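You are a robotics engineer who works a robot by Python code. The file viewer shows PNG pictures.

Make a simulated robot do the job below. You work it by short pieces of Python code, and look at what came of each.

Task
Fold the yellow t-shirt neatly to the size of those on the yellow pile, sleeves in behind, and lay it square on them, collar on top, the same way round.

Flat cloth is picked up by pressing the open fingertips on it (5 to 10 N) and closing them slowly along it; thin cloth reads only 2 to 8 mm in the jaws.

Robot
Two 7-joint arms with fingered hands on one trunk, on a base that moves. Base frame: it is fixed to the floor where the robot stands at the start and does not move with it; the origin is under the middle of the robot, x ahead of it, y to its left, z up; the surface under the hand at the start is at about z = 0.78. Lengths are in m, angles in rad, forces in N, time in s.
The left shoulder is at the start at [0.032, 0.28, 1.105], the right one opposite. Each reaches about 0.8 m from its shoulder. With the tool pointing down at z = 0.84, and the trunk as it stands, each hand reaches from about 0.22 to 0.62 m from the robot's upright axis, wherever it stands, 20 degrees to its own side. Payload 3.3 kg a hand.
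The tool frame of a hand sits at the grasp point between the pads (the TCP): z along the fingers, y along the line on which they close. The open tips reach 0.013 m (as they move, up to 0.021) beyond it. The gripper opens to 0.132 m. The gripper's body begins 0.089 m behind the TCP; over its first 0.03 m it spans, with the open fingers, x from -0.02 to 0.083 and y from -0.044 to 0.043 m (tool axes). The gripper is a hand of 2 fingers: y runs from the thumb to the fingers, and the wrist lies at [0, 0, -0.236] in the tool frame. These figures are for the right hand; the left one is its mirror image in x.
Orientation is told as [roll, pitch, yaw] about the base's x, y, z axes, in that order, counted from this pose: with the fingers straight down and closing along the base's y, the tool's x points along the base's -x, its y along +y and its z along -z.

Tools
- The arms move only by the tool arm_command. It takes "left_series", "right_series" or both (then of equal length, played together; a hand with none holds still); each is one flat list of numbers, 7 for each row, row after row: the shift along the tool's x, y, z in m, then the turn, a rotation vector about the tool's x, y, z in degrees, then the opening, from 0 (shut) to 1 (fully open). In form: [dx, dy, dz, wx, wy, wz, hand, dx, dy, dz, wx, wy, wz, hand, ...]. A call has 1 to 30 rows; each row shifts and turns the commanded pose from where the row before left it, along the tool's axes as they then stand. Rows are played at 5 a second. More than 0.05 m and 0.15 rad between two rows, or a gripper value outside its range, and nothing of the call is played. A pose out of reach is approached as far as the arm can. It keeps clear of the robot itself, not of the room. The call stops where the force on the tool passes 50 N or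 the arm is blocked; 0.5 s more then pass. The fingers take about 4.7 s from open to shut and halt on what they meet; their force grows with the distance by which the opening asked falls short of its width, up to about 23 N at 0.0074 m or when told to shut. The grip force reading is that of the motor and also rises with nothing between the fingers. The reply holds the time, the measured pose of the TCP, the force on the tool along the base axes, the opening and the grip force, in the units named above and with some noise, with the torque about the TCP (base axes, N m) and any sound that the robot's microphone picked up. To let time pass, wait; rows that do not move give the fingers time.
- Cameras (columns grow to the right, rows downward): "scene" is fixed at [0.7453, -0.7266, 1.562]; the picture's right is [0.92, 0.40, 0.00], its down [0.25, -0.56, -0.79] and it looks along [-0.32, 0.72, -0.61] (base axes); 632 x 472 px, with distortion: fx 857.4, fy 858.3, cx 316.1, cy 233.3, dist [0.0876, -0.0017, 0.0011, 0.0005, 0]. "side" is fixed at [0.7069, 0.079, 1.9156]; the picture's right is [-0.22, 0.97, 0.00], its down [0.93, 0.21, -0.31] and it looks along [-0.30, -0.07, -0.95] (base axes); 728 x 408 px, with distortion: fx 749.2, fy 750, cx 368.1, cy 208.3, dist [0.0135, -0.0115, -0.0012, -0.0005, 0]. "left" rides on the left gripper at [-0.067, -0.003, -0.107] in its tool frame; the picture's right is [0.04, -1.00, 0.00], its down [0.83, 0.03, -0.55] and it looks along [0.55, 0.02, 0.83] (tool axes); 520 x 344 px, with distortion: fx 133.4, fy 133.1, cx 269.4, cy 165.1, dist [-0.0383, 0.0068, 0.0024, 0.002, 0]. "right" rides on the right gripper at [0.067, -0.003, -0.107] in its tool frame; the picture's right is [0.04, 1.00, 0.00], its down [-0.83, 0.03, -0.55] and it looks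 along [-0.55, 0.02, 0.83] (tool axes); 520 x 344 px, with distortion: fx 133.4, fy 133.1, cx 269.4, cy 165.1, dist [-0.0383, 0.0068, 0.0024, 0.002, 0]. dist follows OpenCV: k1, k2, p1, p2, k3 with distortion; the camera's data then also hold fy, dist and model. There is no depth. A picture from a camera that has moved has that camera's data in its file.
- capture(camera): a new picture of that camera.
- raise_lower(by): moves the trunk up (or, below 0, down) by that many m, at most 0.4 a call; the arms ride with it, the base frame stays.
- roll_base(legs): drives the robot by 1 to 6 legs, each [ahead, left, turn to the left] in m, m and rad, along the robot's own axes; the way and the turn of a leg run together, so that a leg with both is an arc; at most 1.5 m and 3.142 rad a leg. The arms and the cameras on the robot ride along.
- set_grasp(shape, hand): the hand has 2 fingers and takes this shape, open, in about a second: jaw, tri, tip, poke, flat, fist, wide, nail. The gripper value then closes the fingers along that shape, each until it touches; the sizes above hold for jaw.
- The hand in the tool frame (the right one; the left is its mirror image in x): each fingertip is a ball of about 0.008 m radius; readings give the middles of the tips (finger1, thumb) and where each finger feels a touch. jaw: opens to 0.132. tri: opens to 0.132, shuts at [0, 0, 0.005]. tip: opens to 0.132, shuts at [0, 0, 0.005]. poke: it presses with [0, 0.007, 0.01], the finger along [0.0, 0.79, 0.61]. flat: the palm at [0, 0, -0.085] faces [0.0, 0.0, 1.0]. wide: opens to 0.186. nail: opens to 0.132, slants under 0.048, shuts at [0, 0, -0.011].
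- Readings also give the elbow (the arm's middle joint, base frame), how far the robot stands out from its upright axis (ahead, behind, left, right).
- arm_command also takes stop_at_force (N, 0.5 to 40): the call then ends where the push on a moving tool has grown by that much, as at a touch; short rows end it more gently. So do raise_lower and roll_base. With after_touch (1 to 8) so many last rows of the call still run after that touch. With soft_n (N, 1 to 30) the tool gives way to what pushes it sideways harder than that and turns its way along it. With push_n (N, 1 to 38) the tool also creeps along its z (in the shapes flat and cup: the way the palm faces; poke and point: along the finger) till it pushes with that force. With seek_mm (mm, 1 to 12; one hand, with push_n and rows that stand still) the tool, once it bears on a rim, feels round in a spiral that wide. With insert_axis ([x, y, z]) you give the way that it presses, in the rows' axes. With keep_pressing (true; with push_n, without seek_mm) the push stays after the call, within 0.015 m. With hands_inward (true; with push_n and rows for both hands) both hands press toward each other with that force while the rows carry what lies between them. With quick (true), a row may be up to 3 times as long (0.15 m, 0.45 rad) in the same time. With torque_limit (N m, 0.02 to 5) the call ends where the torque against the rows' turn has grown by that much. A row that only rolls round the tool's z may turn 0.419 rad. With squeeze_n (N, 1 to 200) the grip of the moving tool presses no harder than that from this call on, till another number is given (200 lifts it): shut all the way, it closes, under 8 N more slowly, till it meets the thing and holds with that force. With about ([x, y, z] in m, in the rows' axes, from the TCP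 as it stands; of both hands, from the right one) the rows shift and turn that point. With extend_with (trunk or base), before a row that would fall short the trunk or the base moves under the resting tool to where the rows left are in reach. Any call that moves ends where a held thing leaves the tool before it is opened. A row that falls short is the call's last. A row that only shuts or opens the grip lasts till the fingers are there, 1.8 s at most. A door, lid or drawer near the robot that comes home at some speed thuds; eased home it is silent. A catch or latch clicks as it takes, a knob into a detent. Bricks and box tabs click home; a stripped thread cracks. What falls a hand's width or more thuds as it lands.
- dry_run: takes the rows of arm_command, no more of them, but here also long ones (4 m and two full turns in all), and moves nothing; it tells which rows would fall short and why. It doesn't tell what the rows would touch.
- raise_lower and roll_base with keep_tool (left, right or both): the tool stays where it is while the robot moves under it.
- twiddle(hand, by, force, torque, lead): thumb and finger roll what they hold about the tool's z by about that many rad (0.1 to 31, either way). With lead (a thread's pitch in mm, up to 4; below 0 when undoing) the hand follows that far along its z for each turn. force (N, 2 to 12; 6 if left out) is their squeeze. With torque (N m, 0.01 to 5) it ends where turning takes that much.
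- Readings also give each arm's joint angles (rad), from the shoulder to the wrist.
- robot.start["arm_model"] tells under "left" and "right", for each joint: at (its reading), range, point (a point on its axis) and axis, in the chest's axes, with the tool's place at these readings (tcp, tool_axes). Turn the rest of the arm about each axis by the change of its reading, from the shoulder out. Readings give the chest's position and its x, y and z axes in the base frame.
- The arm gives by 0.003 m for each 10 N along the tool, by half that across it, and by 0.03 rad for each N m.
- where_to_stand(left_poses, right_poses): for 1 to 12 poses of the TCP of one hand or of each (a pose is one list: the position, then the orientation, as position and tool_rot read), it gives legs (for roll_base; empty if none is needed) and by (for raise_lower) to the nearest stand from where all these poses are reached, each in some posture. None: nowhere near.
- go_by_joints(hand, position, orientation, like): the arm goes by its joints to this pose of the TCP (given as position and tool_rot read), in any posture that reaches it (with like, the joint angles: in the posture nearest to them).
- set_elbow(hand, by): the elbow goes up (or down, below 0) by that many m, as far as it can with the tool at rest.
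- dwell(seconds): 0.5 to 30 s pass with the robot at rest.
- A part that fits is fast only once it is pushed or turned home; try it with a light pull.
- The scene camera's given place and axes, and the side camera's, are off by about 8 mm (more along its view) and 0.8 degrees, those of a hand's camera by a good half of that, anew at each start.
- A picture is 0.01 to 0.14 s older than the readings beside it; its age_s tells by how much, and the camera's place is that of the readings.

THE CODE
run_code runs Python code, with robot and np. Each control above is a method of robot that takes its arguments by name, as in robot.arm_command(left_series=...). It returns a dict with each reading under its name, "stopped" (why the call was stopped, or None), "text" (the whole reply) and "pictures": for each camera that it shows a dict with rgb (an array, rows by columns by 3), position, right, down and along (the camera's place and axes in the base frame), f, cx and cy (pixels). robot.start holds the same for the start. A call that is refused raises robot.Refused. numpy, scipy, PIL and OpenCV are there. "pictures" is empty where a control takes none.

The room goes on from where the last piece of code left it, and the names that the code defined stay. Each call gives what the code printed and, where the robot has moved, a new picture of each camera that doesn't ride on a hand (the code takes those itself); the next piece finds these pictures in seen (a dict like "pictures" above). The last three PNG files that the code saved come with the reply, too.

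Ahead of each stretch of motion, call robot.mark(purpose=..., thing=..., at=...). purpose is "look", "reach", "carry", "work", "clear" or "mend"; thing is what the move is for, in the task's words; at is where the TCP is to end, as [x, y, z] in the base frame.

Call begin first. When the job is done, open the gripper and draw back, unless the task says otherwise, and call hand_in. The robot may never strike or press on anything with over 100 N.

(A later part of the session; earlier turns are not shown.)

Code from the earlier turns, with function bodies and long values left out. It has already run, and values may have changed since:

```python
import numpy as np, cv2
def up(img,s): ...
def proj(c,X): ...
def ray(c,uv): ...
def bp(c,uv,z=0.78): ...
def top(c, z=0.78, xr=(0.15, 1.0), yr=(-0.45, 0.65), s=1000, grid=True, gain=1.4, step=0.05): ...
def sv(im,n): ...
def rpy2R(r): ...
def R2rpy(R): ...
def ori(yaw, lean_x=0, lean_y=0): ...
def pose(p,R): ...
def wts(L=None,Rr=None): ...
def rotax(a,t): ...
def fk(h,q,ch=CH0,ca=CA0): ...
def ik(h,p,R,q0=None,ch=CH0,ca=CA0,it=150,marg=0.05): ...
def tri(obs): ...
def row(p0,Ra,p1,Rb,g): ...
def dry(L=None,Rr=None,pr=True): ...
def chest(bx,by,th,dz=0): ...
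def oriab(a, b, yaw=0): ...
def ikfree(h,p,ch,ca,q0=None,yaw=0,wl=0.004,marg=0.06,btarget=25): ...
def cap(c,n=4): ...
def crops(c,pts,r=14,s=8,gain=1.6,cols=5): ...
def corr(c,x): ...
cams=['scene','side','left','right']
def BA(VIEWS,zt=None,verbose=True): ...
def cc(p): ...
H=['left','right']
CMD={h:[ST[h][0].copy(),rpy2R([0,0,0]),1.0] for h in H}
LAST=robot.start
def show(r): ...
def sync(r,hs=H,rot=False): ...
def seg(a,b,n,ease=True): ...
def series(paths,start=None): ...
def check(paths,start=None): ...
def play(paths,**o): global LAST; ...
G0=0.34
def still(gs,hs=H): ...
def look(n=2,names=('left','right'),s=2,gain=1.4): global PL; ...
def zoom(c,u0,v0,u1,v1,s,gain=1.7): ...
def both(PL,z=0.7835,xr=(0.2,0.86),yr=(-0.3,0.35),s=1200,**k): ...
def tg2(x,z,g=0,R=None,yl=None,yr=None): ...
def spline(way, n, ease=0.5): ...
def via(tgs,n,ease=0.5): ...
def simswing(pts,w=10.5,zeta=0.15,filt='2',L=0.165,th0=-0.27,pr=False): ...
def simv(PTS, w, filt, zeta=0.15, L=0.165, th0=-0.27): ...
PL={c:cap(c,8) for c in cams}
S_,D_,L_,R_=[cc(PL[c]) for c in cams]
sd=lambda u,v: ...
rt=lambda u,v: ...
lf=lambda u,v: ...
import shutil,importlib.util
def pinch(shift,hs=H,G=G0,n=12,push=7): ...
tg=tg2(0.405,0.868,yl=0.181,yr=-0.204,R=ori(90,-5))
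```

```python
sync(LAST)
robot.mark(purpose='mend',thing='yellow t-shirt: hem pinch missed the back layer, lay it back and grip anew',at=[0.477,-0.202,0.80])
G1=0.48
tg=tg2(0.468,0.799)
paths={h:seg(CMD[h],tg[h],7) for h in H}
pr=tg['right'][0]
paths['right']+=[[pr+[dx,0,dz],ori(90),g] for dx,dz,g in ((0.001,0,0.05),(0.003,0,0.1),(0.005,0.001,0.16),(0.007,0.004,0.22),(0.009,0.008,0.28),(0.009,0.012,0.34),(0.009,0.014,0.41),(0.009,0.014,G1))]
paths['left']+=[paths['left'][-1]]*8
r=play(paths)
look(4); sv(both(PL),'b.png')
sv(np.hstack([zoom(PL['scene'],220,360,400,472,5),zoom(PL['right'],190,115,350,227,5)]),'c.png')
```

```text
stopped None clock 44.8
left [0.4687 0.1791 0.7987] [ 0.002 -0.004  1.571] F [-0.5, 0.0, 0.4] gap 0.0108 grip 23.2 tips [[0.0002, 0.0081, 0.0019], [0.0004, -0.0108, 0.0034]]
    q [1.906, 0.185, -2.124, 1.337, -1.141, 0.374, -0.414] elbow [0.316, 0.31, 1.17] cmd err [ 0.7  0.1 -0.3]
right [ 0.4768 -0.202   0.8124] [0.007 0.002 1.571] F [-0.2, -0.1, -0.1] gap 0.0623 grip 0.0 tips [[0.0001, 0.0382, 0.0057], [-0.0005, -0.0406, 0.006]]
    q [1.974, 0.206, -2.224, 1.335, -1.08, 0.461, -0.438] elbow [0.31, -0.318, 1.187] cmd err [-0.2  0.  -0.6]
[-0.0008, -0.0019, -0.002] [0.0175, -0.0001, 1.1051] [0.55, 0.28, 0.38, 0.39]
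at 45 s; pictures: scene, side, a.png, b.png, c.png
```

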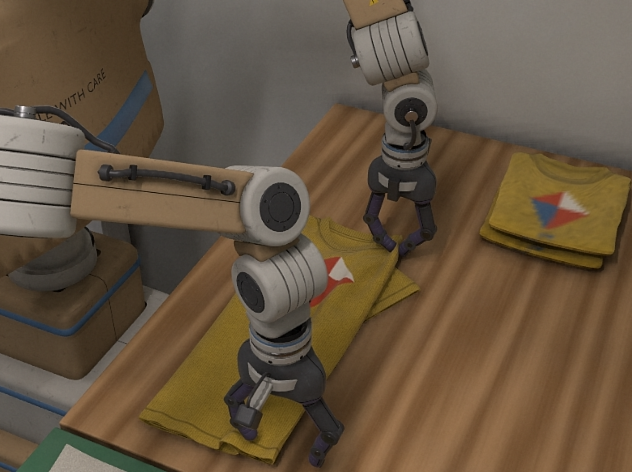

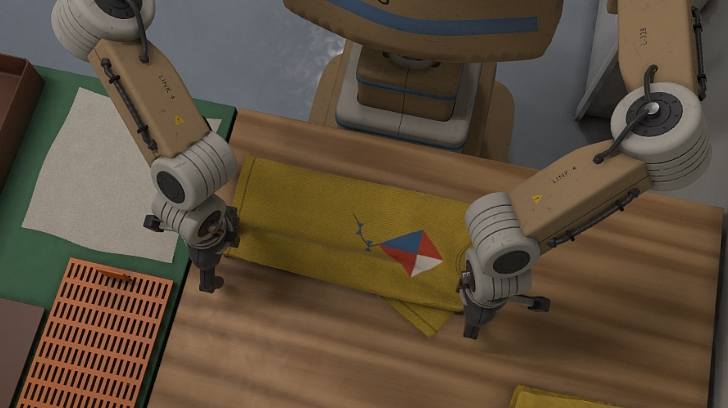

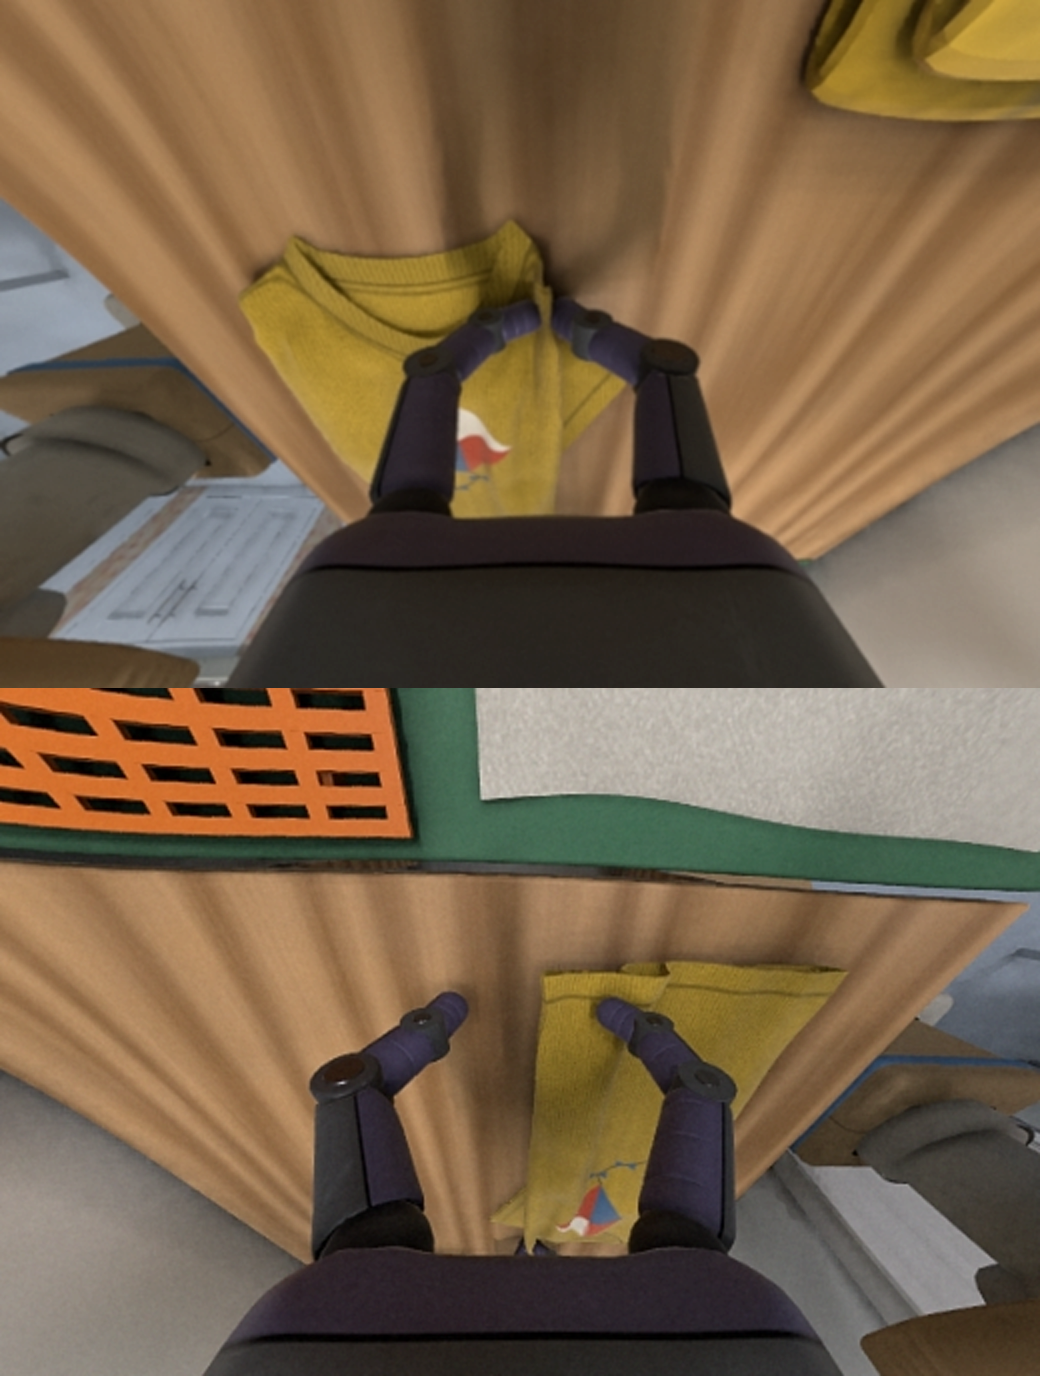

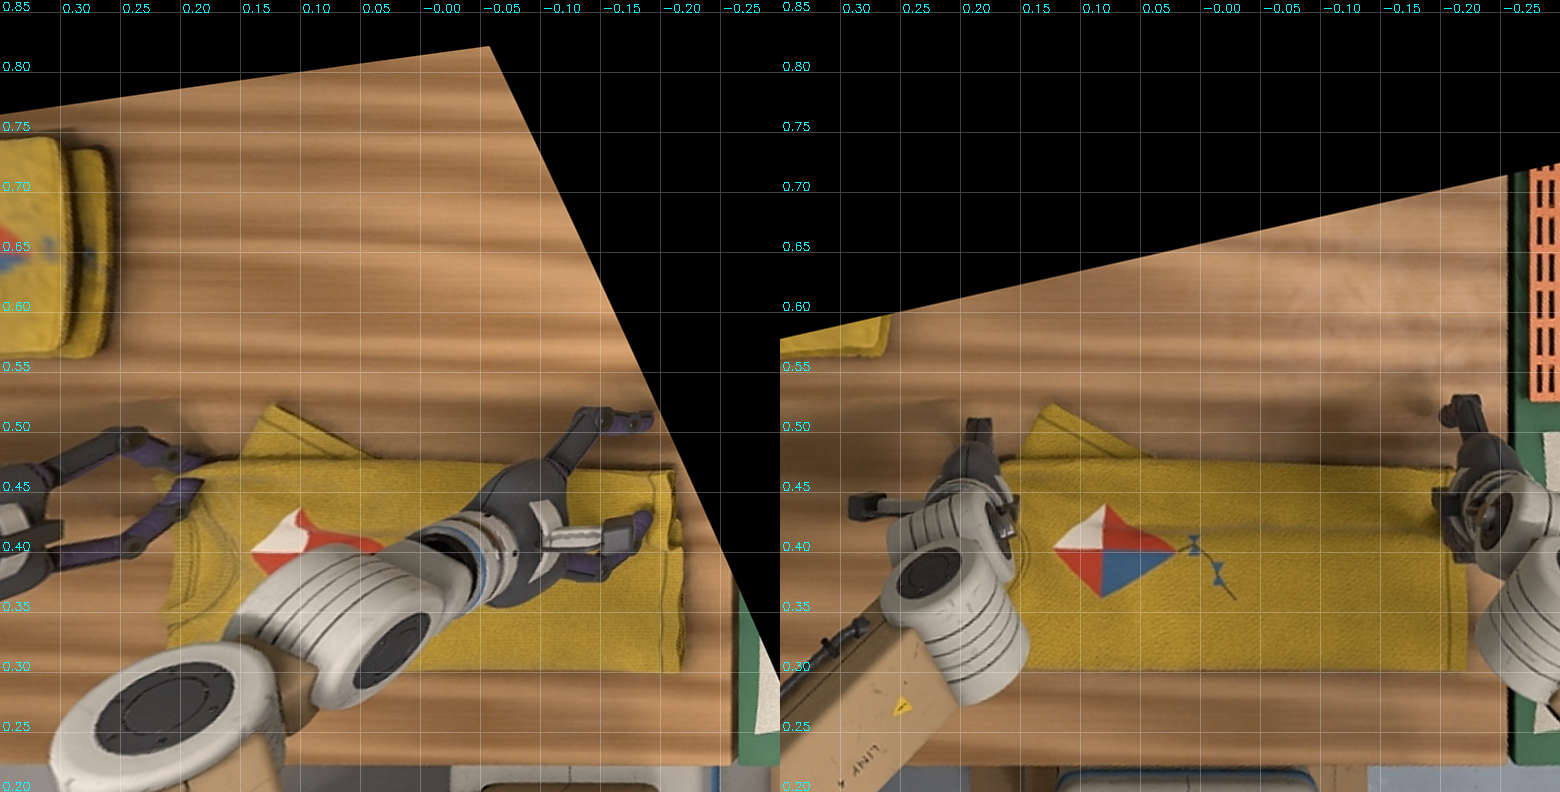

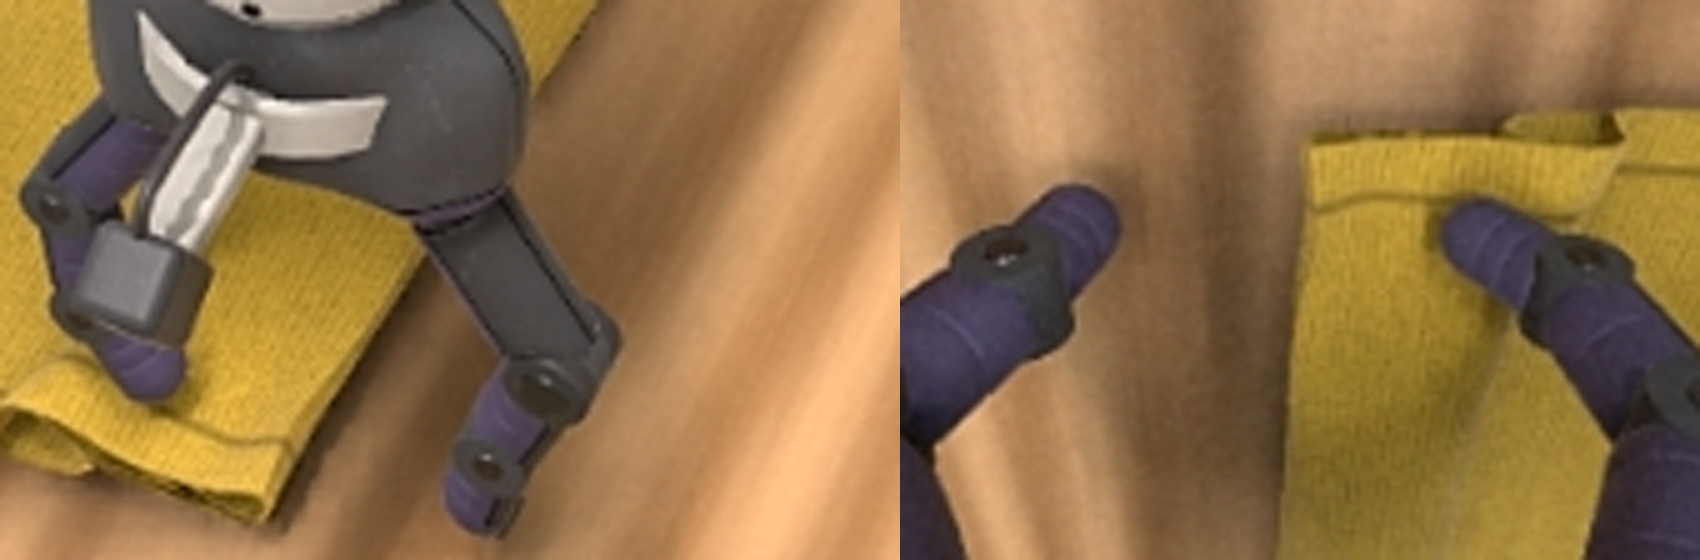

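```python
PL={c:cap(c,12) for c in cams}
a=zoom(PL['scene'],130,400,300,472,9,2.0); b=zoom(PL['right'],260,120,430,165,9,2.0)
sv(np.vstack([a,b]),'a.png')
sv(np.hstack([zoom(PL['left'],110,95,330,265,4,2.0),zoom(PL['right'],235,200,335,285,8,2.0)]),'b.png')
print(np.array([1]))
```

```text
[1]
at 45 s; pictures: a.png, b.png
```

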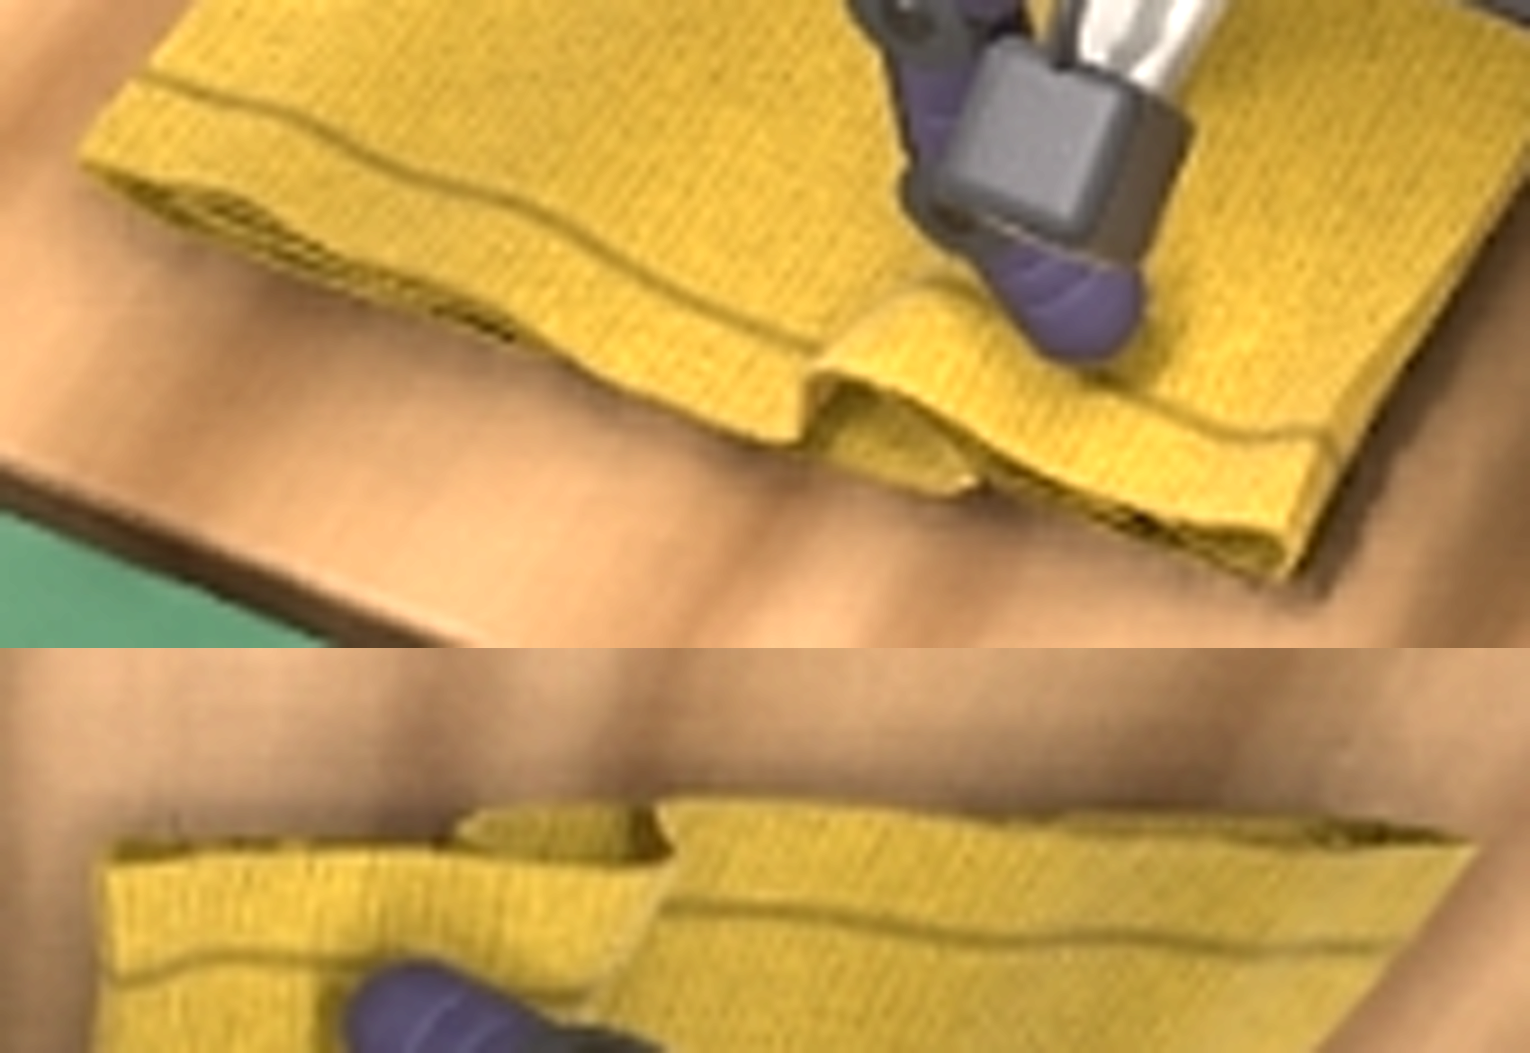

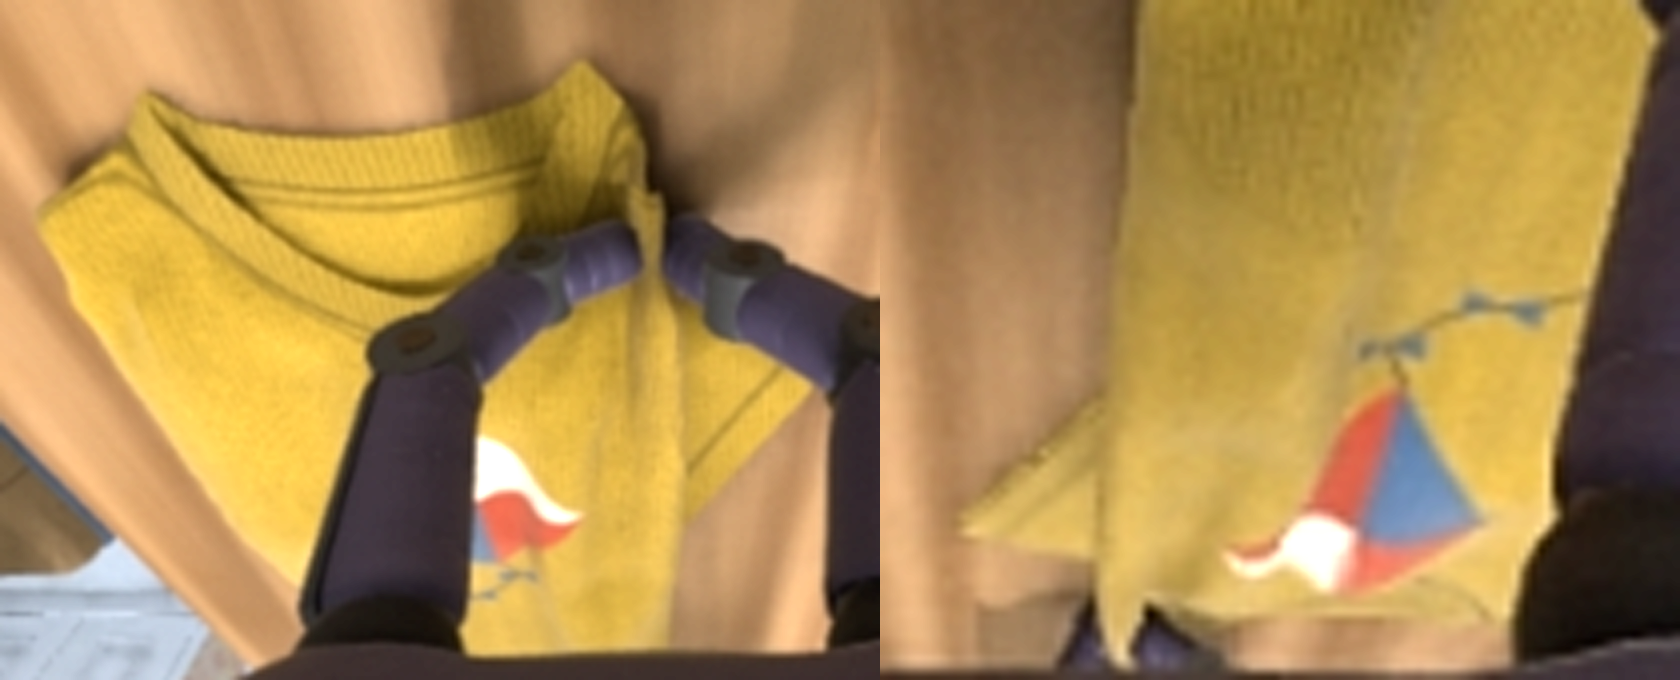

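```python
sync(LAST)
robot.mark(purpose='mend',thing='yellow t-shirt: grip both layers at the hem end of the far fold',at=[0.46,-0.197,0.795])
G2=0.31
paths={'right':spline([CMD['right'],[np.array([0.465,-0.198,0.815]),ori(90),0.35],[np.array([0.460,-0.197,0.809]),ori(90),G2],[np.array([0.460,-0.197,0.799]),ori(90),G2]],7)}
r=play(paths)
r=pinch({'right':[-0.006,0,0]},hs=['right'],G=G2,n=16,push=9)
look(6)
a=zoom(PL['scene'],130,400,300,472,9,2.0); b=zoom(PL['right'],210,120,380,185,9,2.0)
sv(np.vstack([a,b]),'b.png')
```

```text
stopped None clock 46.6
left [0.4686 0.1791 0.7987] [ 0.002 -0.004  1.571] F [-0.5, -0.1, 0.3] gap 0.0108 grip 22.7 tips [[0.0002, 0.0081, 0.0019], [0.0004, -0.0108, 0.0034]]
    q [1.906, 0.185, -2.124, 1.337, -1.141, 0.374, -0.414] elbow [0.316, 0.31, 1.17] cmd err [-0.1  0.   0. ]
right [ 0.4602 -0.1968  0.7991] [0.009 0.002 1.569] F [-0.3, 0.1, 0.3] gap 0.0414 grip 0.1 tips [[0.0004, 0.0289, 0.0051], [-0.0009, -0.029, 0.0056]]
    q [1.953, 0.234, -2.194, 1.429, -1.073, 0.389, -0.375] elbow [0.311, -0.325, 1.181] cmd err [0.2 0.2 0.1]
[-0.0008, -0.0019, -0.002] [0.0175, -0.0001, 1.1051] [0.53, 0.28, 0.38, 0.4]
stopped None clock 53.0
left [0.4686 0.1793 0.7987] [ 0.002 -0.002  1.571] F [-0.2, 0.0, 0.5] gap 0.0108 grip 23.1 tips [[0.0002, 0.0081, 0.0019], [0.0004, -0.0108, 0.0034]]
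    q [1.906, 0.183, -2.124, 1.333, -1.141, 0.375, -0.414] elbow [0.316, 0.31, 1.17] cmd err [-0.1  0.2  0. ]
right [ 0.4549 -0.1968  0.7916] [0.003 0.    1.569] F [2.1, 0.2, 8.8] gap 0.0122 grip 22.9 tips [[0.0004, 0.0063, 0.0008], [0.0005, -0.011, 0.0024]]
    q [1.939, 0.248, -2.187, 1.463, -1.065, 0.354, -0.358] elbow [0.311, -0.329, 1.177] cmd err [ 0.9  0.2 -7.4]
[-0.0008, -0.0019, -0.002] [0.017, 0.0002, 1.1051] [0.53, 0.28, 0.38, 0.4]
at 53 s; pictures: scene, side, a.png, b.png
```

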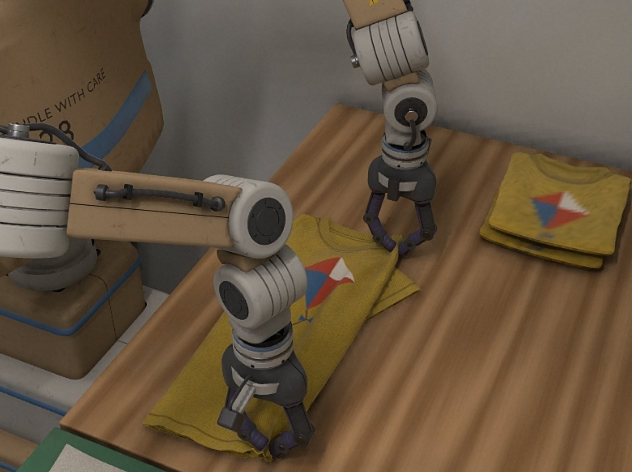

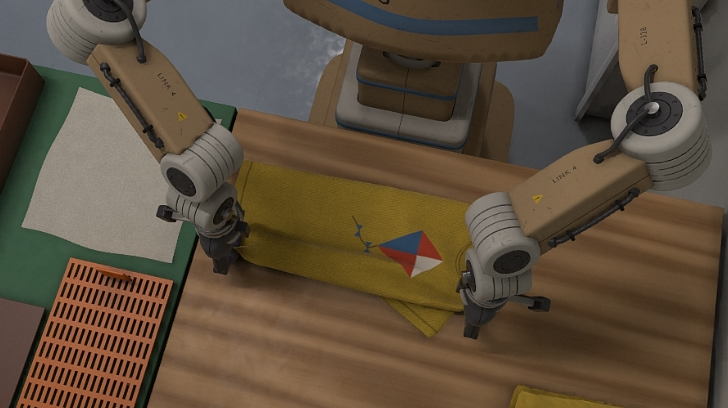

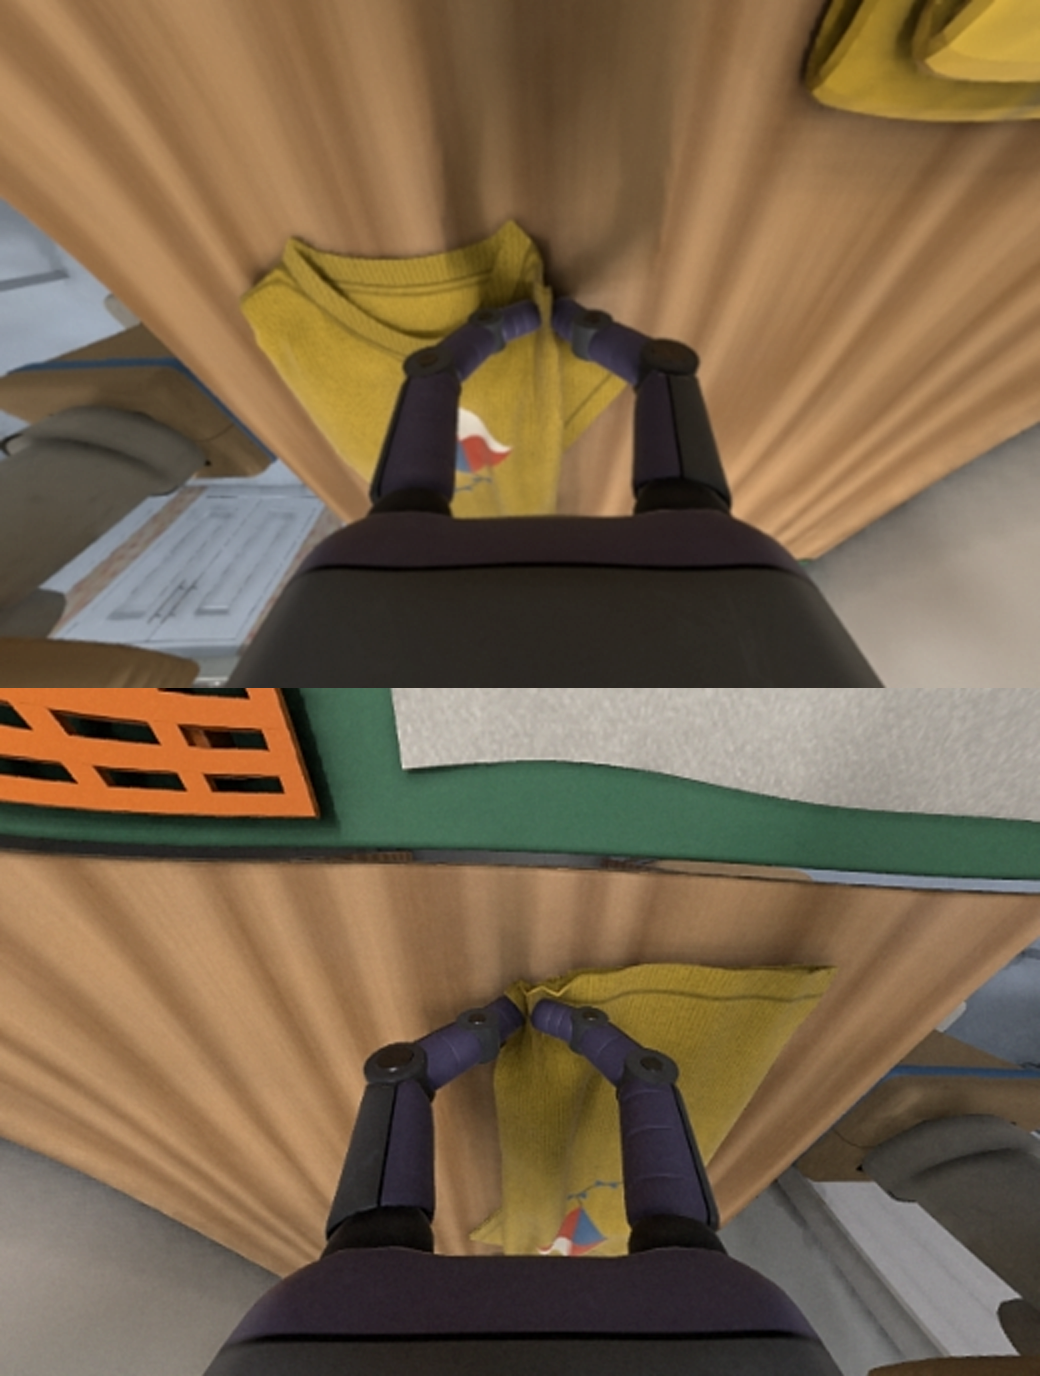

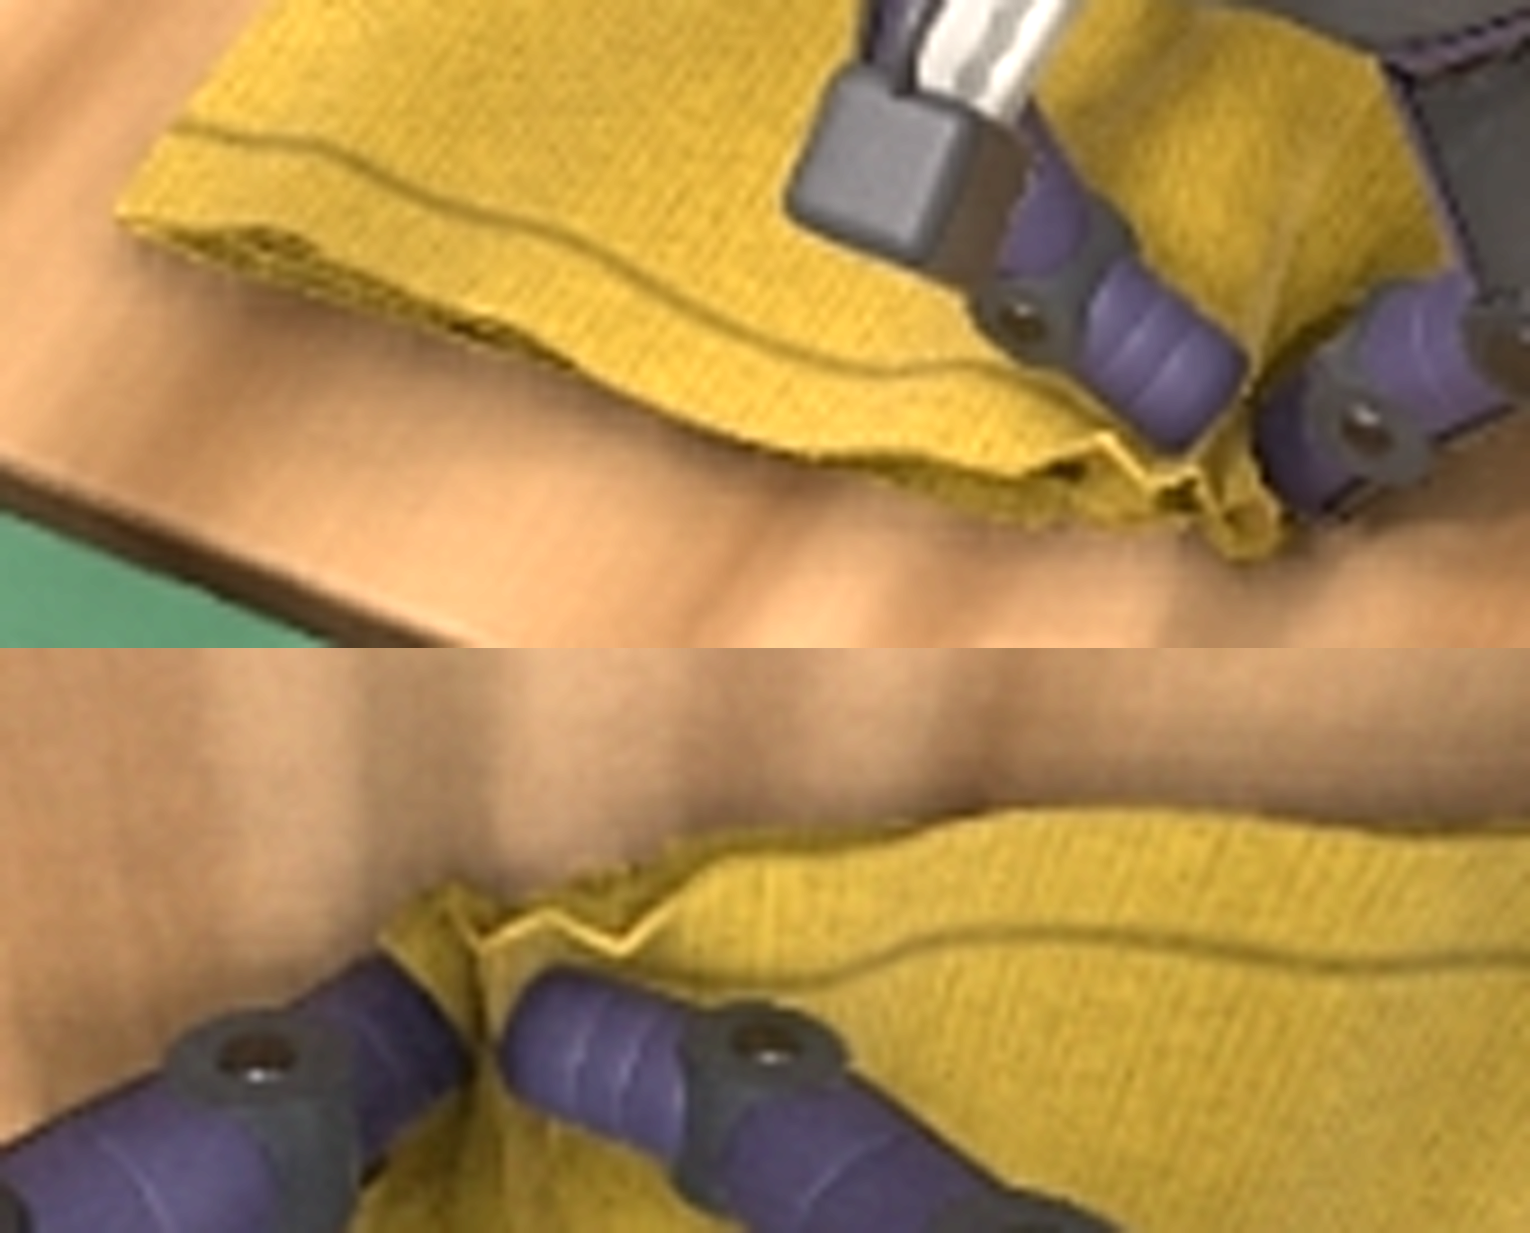

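```python
sync(LAST)
robot.mark(purpose='work',thing='yellow t-shirt: lift the far fold line so that the sleeve hangs',at=[0.42,0.18,0.885])
YL,YR=0.180,-0.201
tg=tg2(0.42,0.885,R=ori(90,0))
r=play({h:seg(CMD[h],tg[h],8) for h in H})
look(4)
sv(zoom(PL['scene'],120,130,480,472,3),'b.png')
sv(np.hstack([zoom(PL['scene'],170,352,280,472,6),zoom(PL['right'],220,105,330,225,6)]),'c.png')
```

```text
stopped None clock 55.3
left [0.4198 0.18   0.8852] [ 0.    -0.004  1.571] F [0.0, -0.1, -0.4] gap 0.0108 grip 23.2 tips [[0.0002, 0.0081, 0.0019], [0.0004, -0.0108, 0.0034]]
    q [2.124, 0.3, -2.0, 1.658, -1.26, 0.442, -0.246] elbow [0.289, 0.342, 1.231] cmd err [-0.2  0.   0.2]
right [ 0.4191 -0.2011  0.8819] [0.007 0.    1.571] F [-0.4, 0.4, -0.2] gap 0.0112 grip 22.7 tips [[-0.0009, 0.0062, 0.0021], [0.0005, -0.011, 0.0024]]
    q [2.155, 0.349, -2.072, 1.693, -1.21, 0.456, -0.269] elbow [0.283, -0.356, 1.236] cmd err [-0.9 -0.1 -3.1]
[-0.0008, -0.0019, -0.002] [0.0171, -0.0001, 1.1054] [0.48, 0.28, 0.41, 0.42]
at 56 s; pictures: scene, side, a.png, b.png, c.png
```

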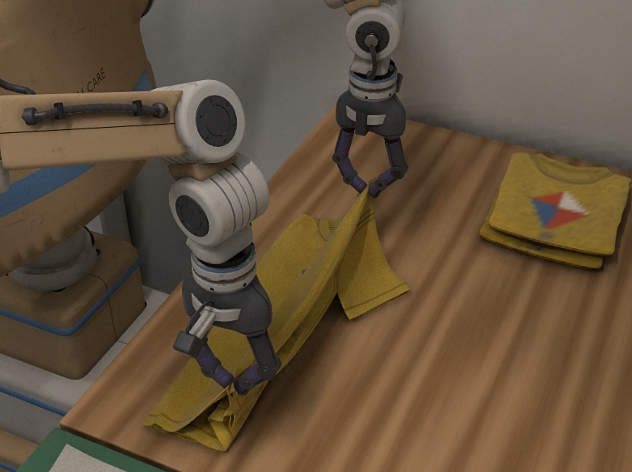

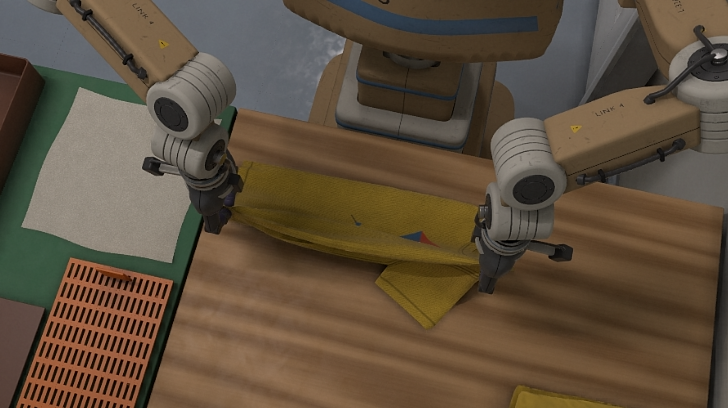

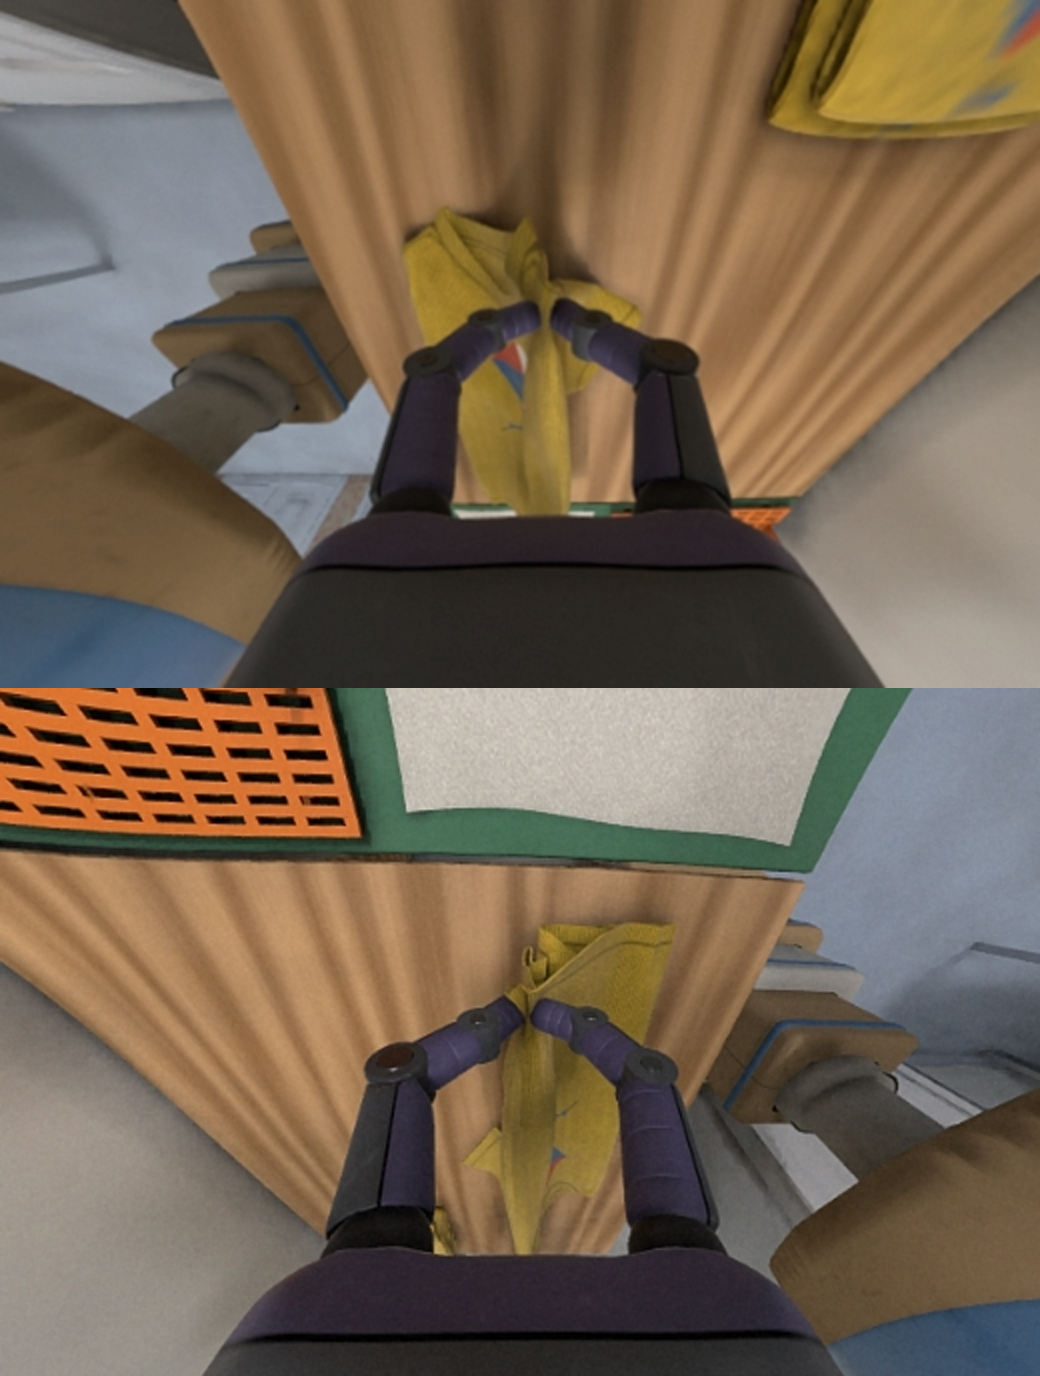

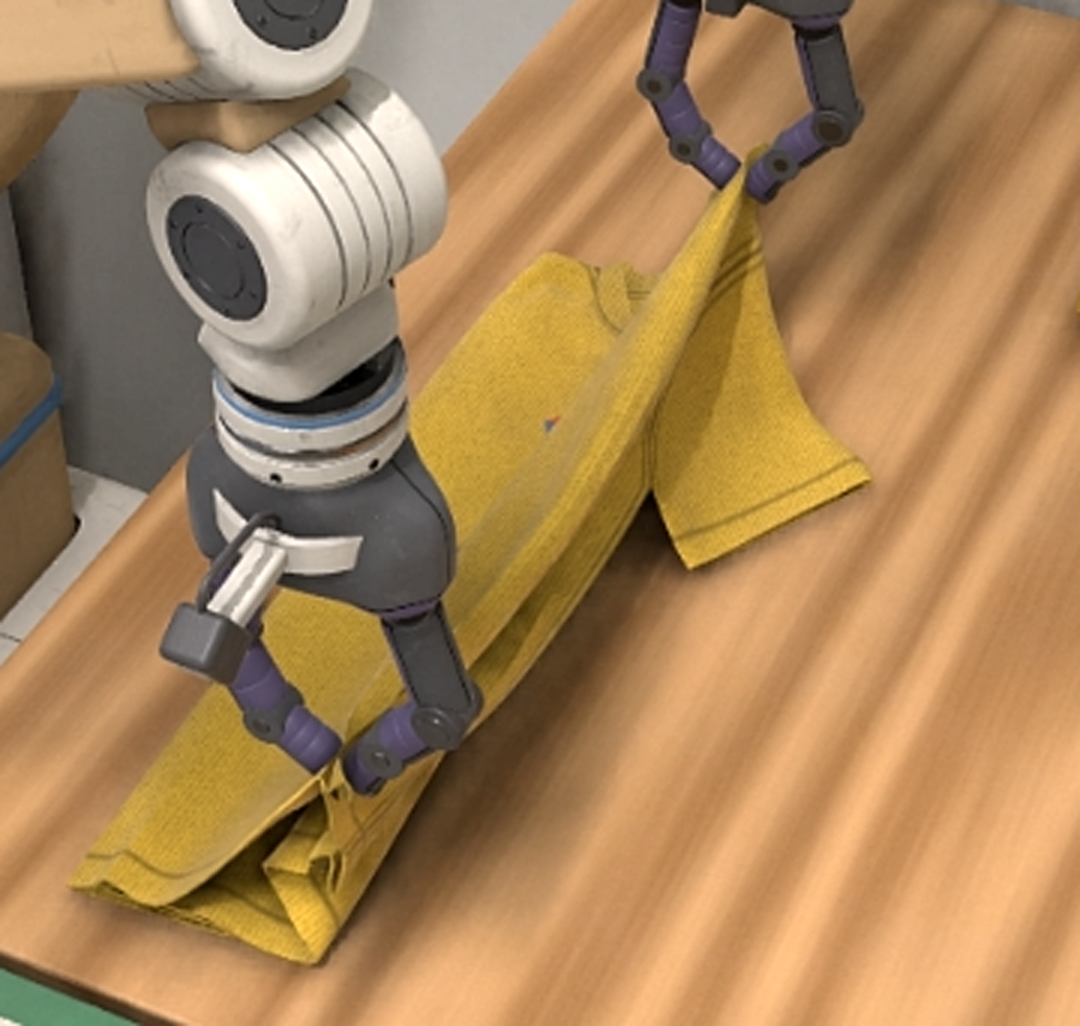

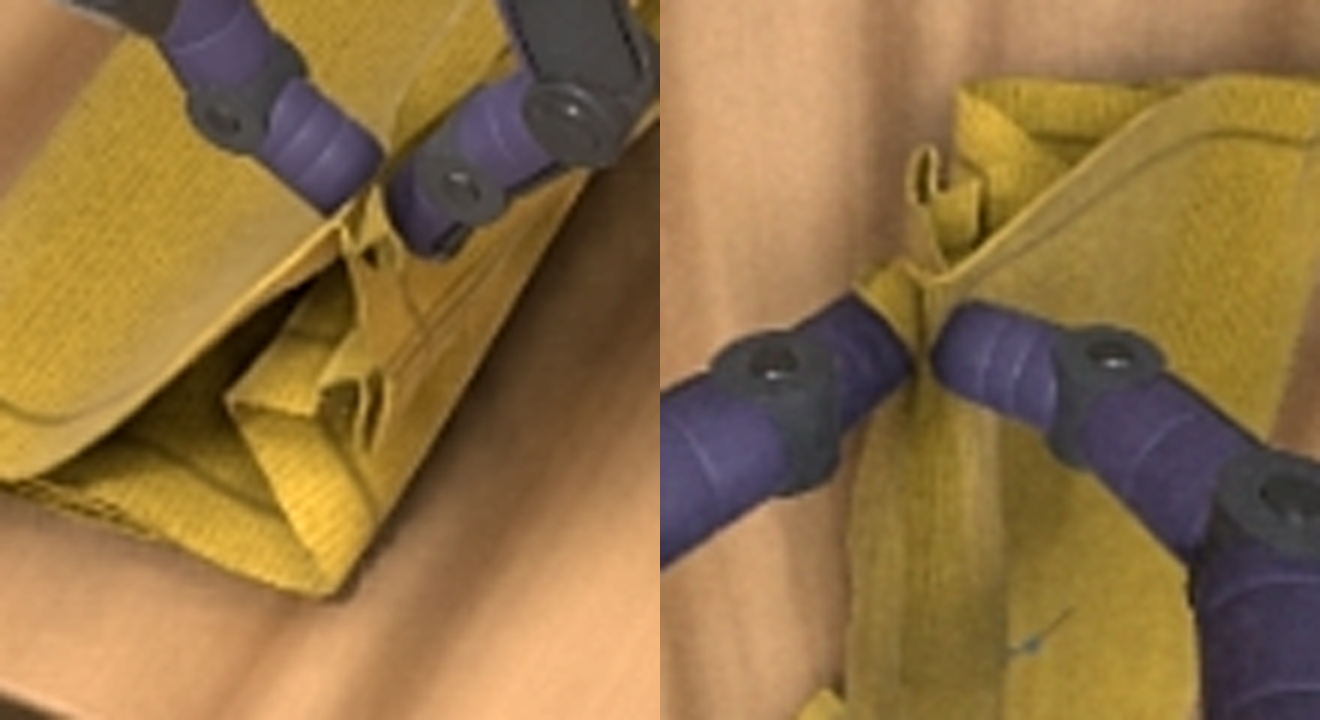

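```python
sync(LAST)
YL,YR=0.180,-0.202
robot.mark(purpose='mend',thing='yellow t-shirt: lift it to hang straight, to turn it face down',at=[0.66,0.18,1.155])
paths=via([tg2(0.41,0.98,R=ori(90,8)),tg2(0.44,1.09,R=ori(90,22)),tg2(0.53,1.15,R=ori(90,34)),tg2(0.66,1.155,R=ori(90,45))],24)
if check(paths):
    r=play(paths)
    look(4)
    sv(zoom(PL['scene'],300,0,632,400,2.5),'b.png')
    sv(np.hstack([zoom(PL['left'],150,60,330,240,4),zoom(PL['right'],210,60,390,240,4)]),'c.png')
```

```text
left_series 24 max step 0.0256 0.049
right_series 24 max step 0.0258 0.05
every row is in reach
stopped None clock 62.0
left [0.6601 0.18   1.1545] [-0.785 -0.004  1.571] F [0.0, -0.3, -0.4] gap 0.0101 grip 22.3 tips [[0.0005, 0.0067, 0.0015], [0.0004, -0.0108, 0.0034]]
    q [2.377, -0.03, -2.248, 0.721, -1.056, 0.456, -0.686] elbow [0.257, 0.25, 1.29] cmd err [ 0.1  0.  -0.5]
right [ 0.6612 -0.2025  1.154 ] [-0.78  -0.002  1.573] F [-0.5, 0.6, -0.3] gap 0.0112 grip 23.0 tips [[-0.0002, 0.0054, 0.0014], [0.0001, -0.0124, 0.0033]]
    q [2.398, 0.033, -2.285, 0.785, -1.009, 0.469, -0.675] elbow [0.255, -0.269, 1.295] cmd err [ 1.2 -0.5 -1. ]
[-0.0008, -0.0019, -0.002] [0.0173, -0.0001, 1.1057] [0.68, 0.28, 0.34, 0.35]
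at 63 s; pictures: scene, side, a.png, b.png, c.png
```

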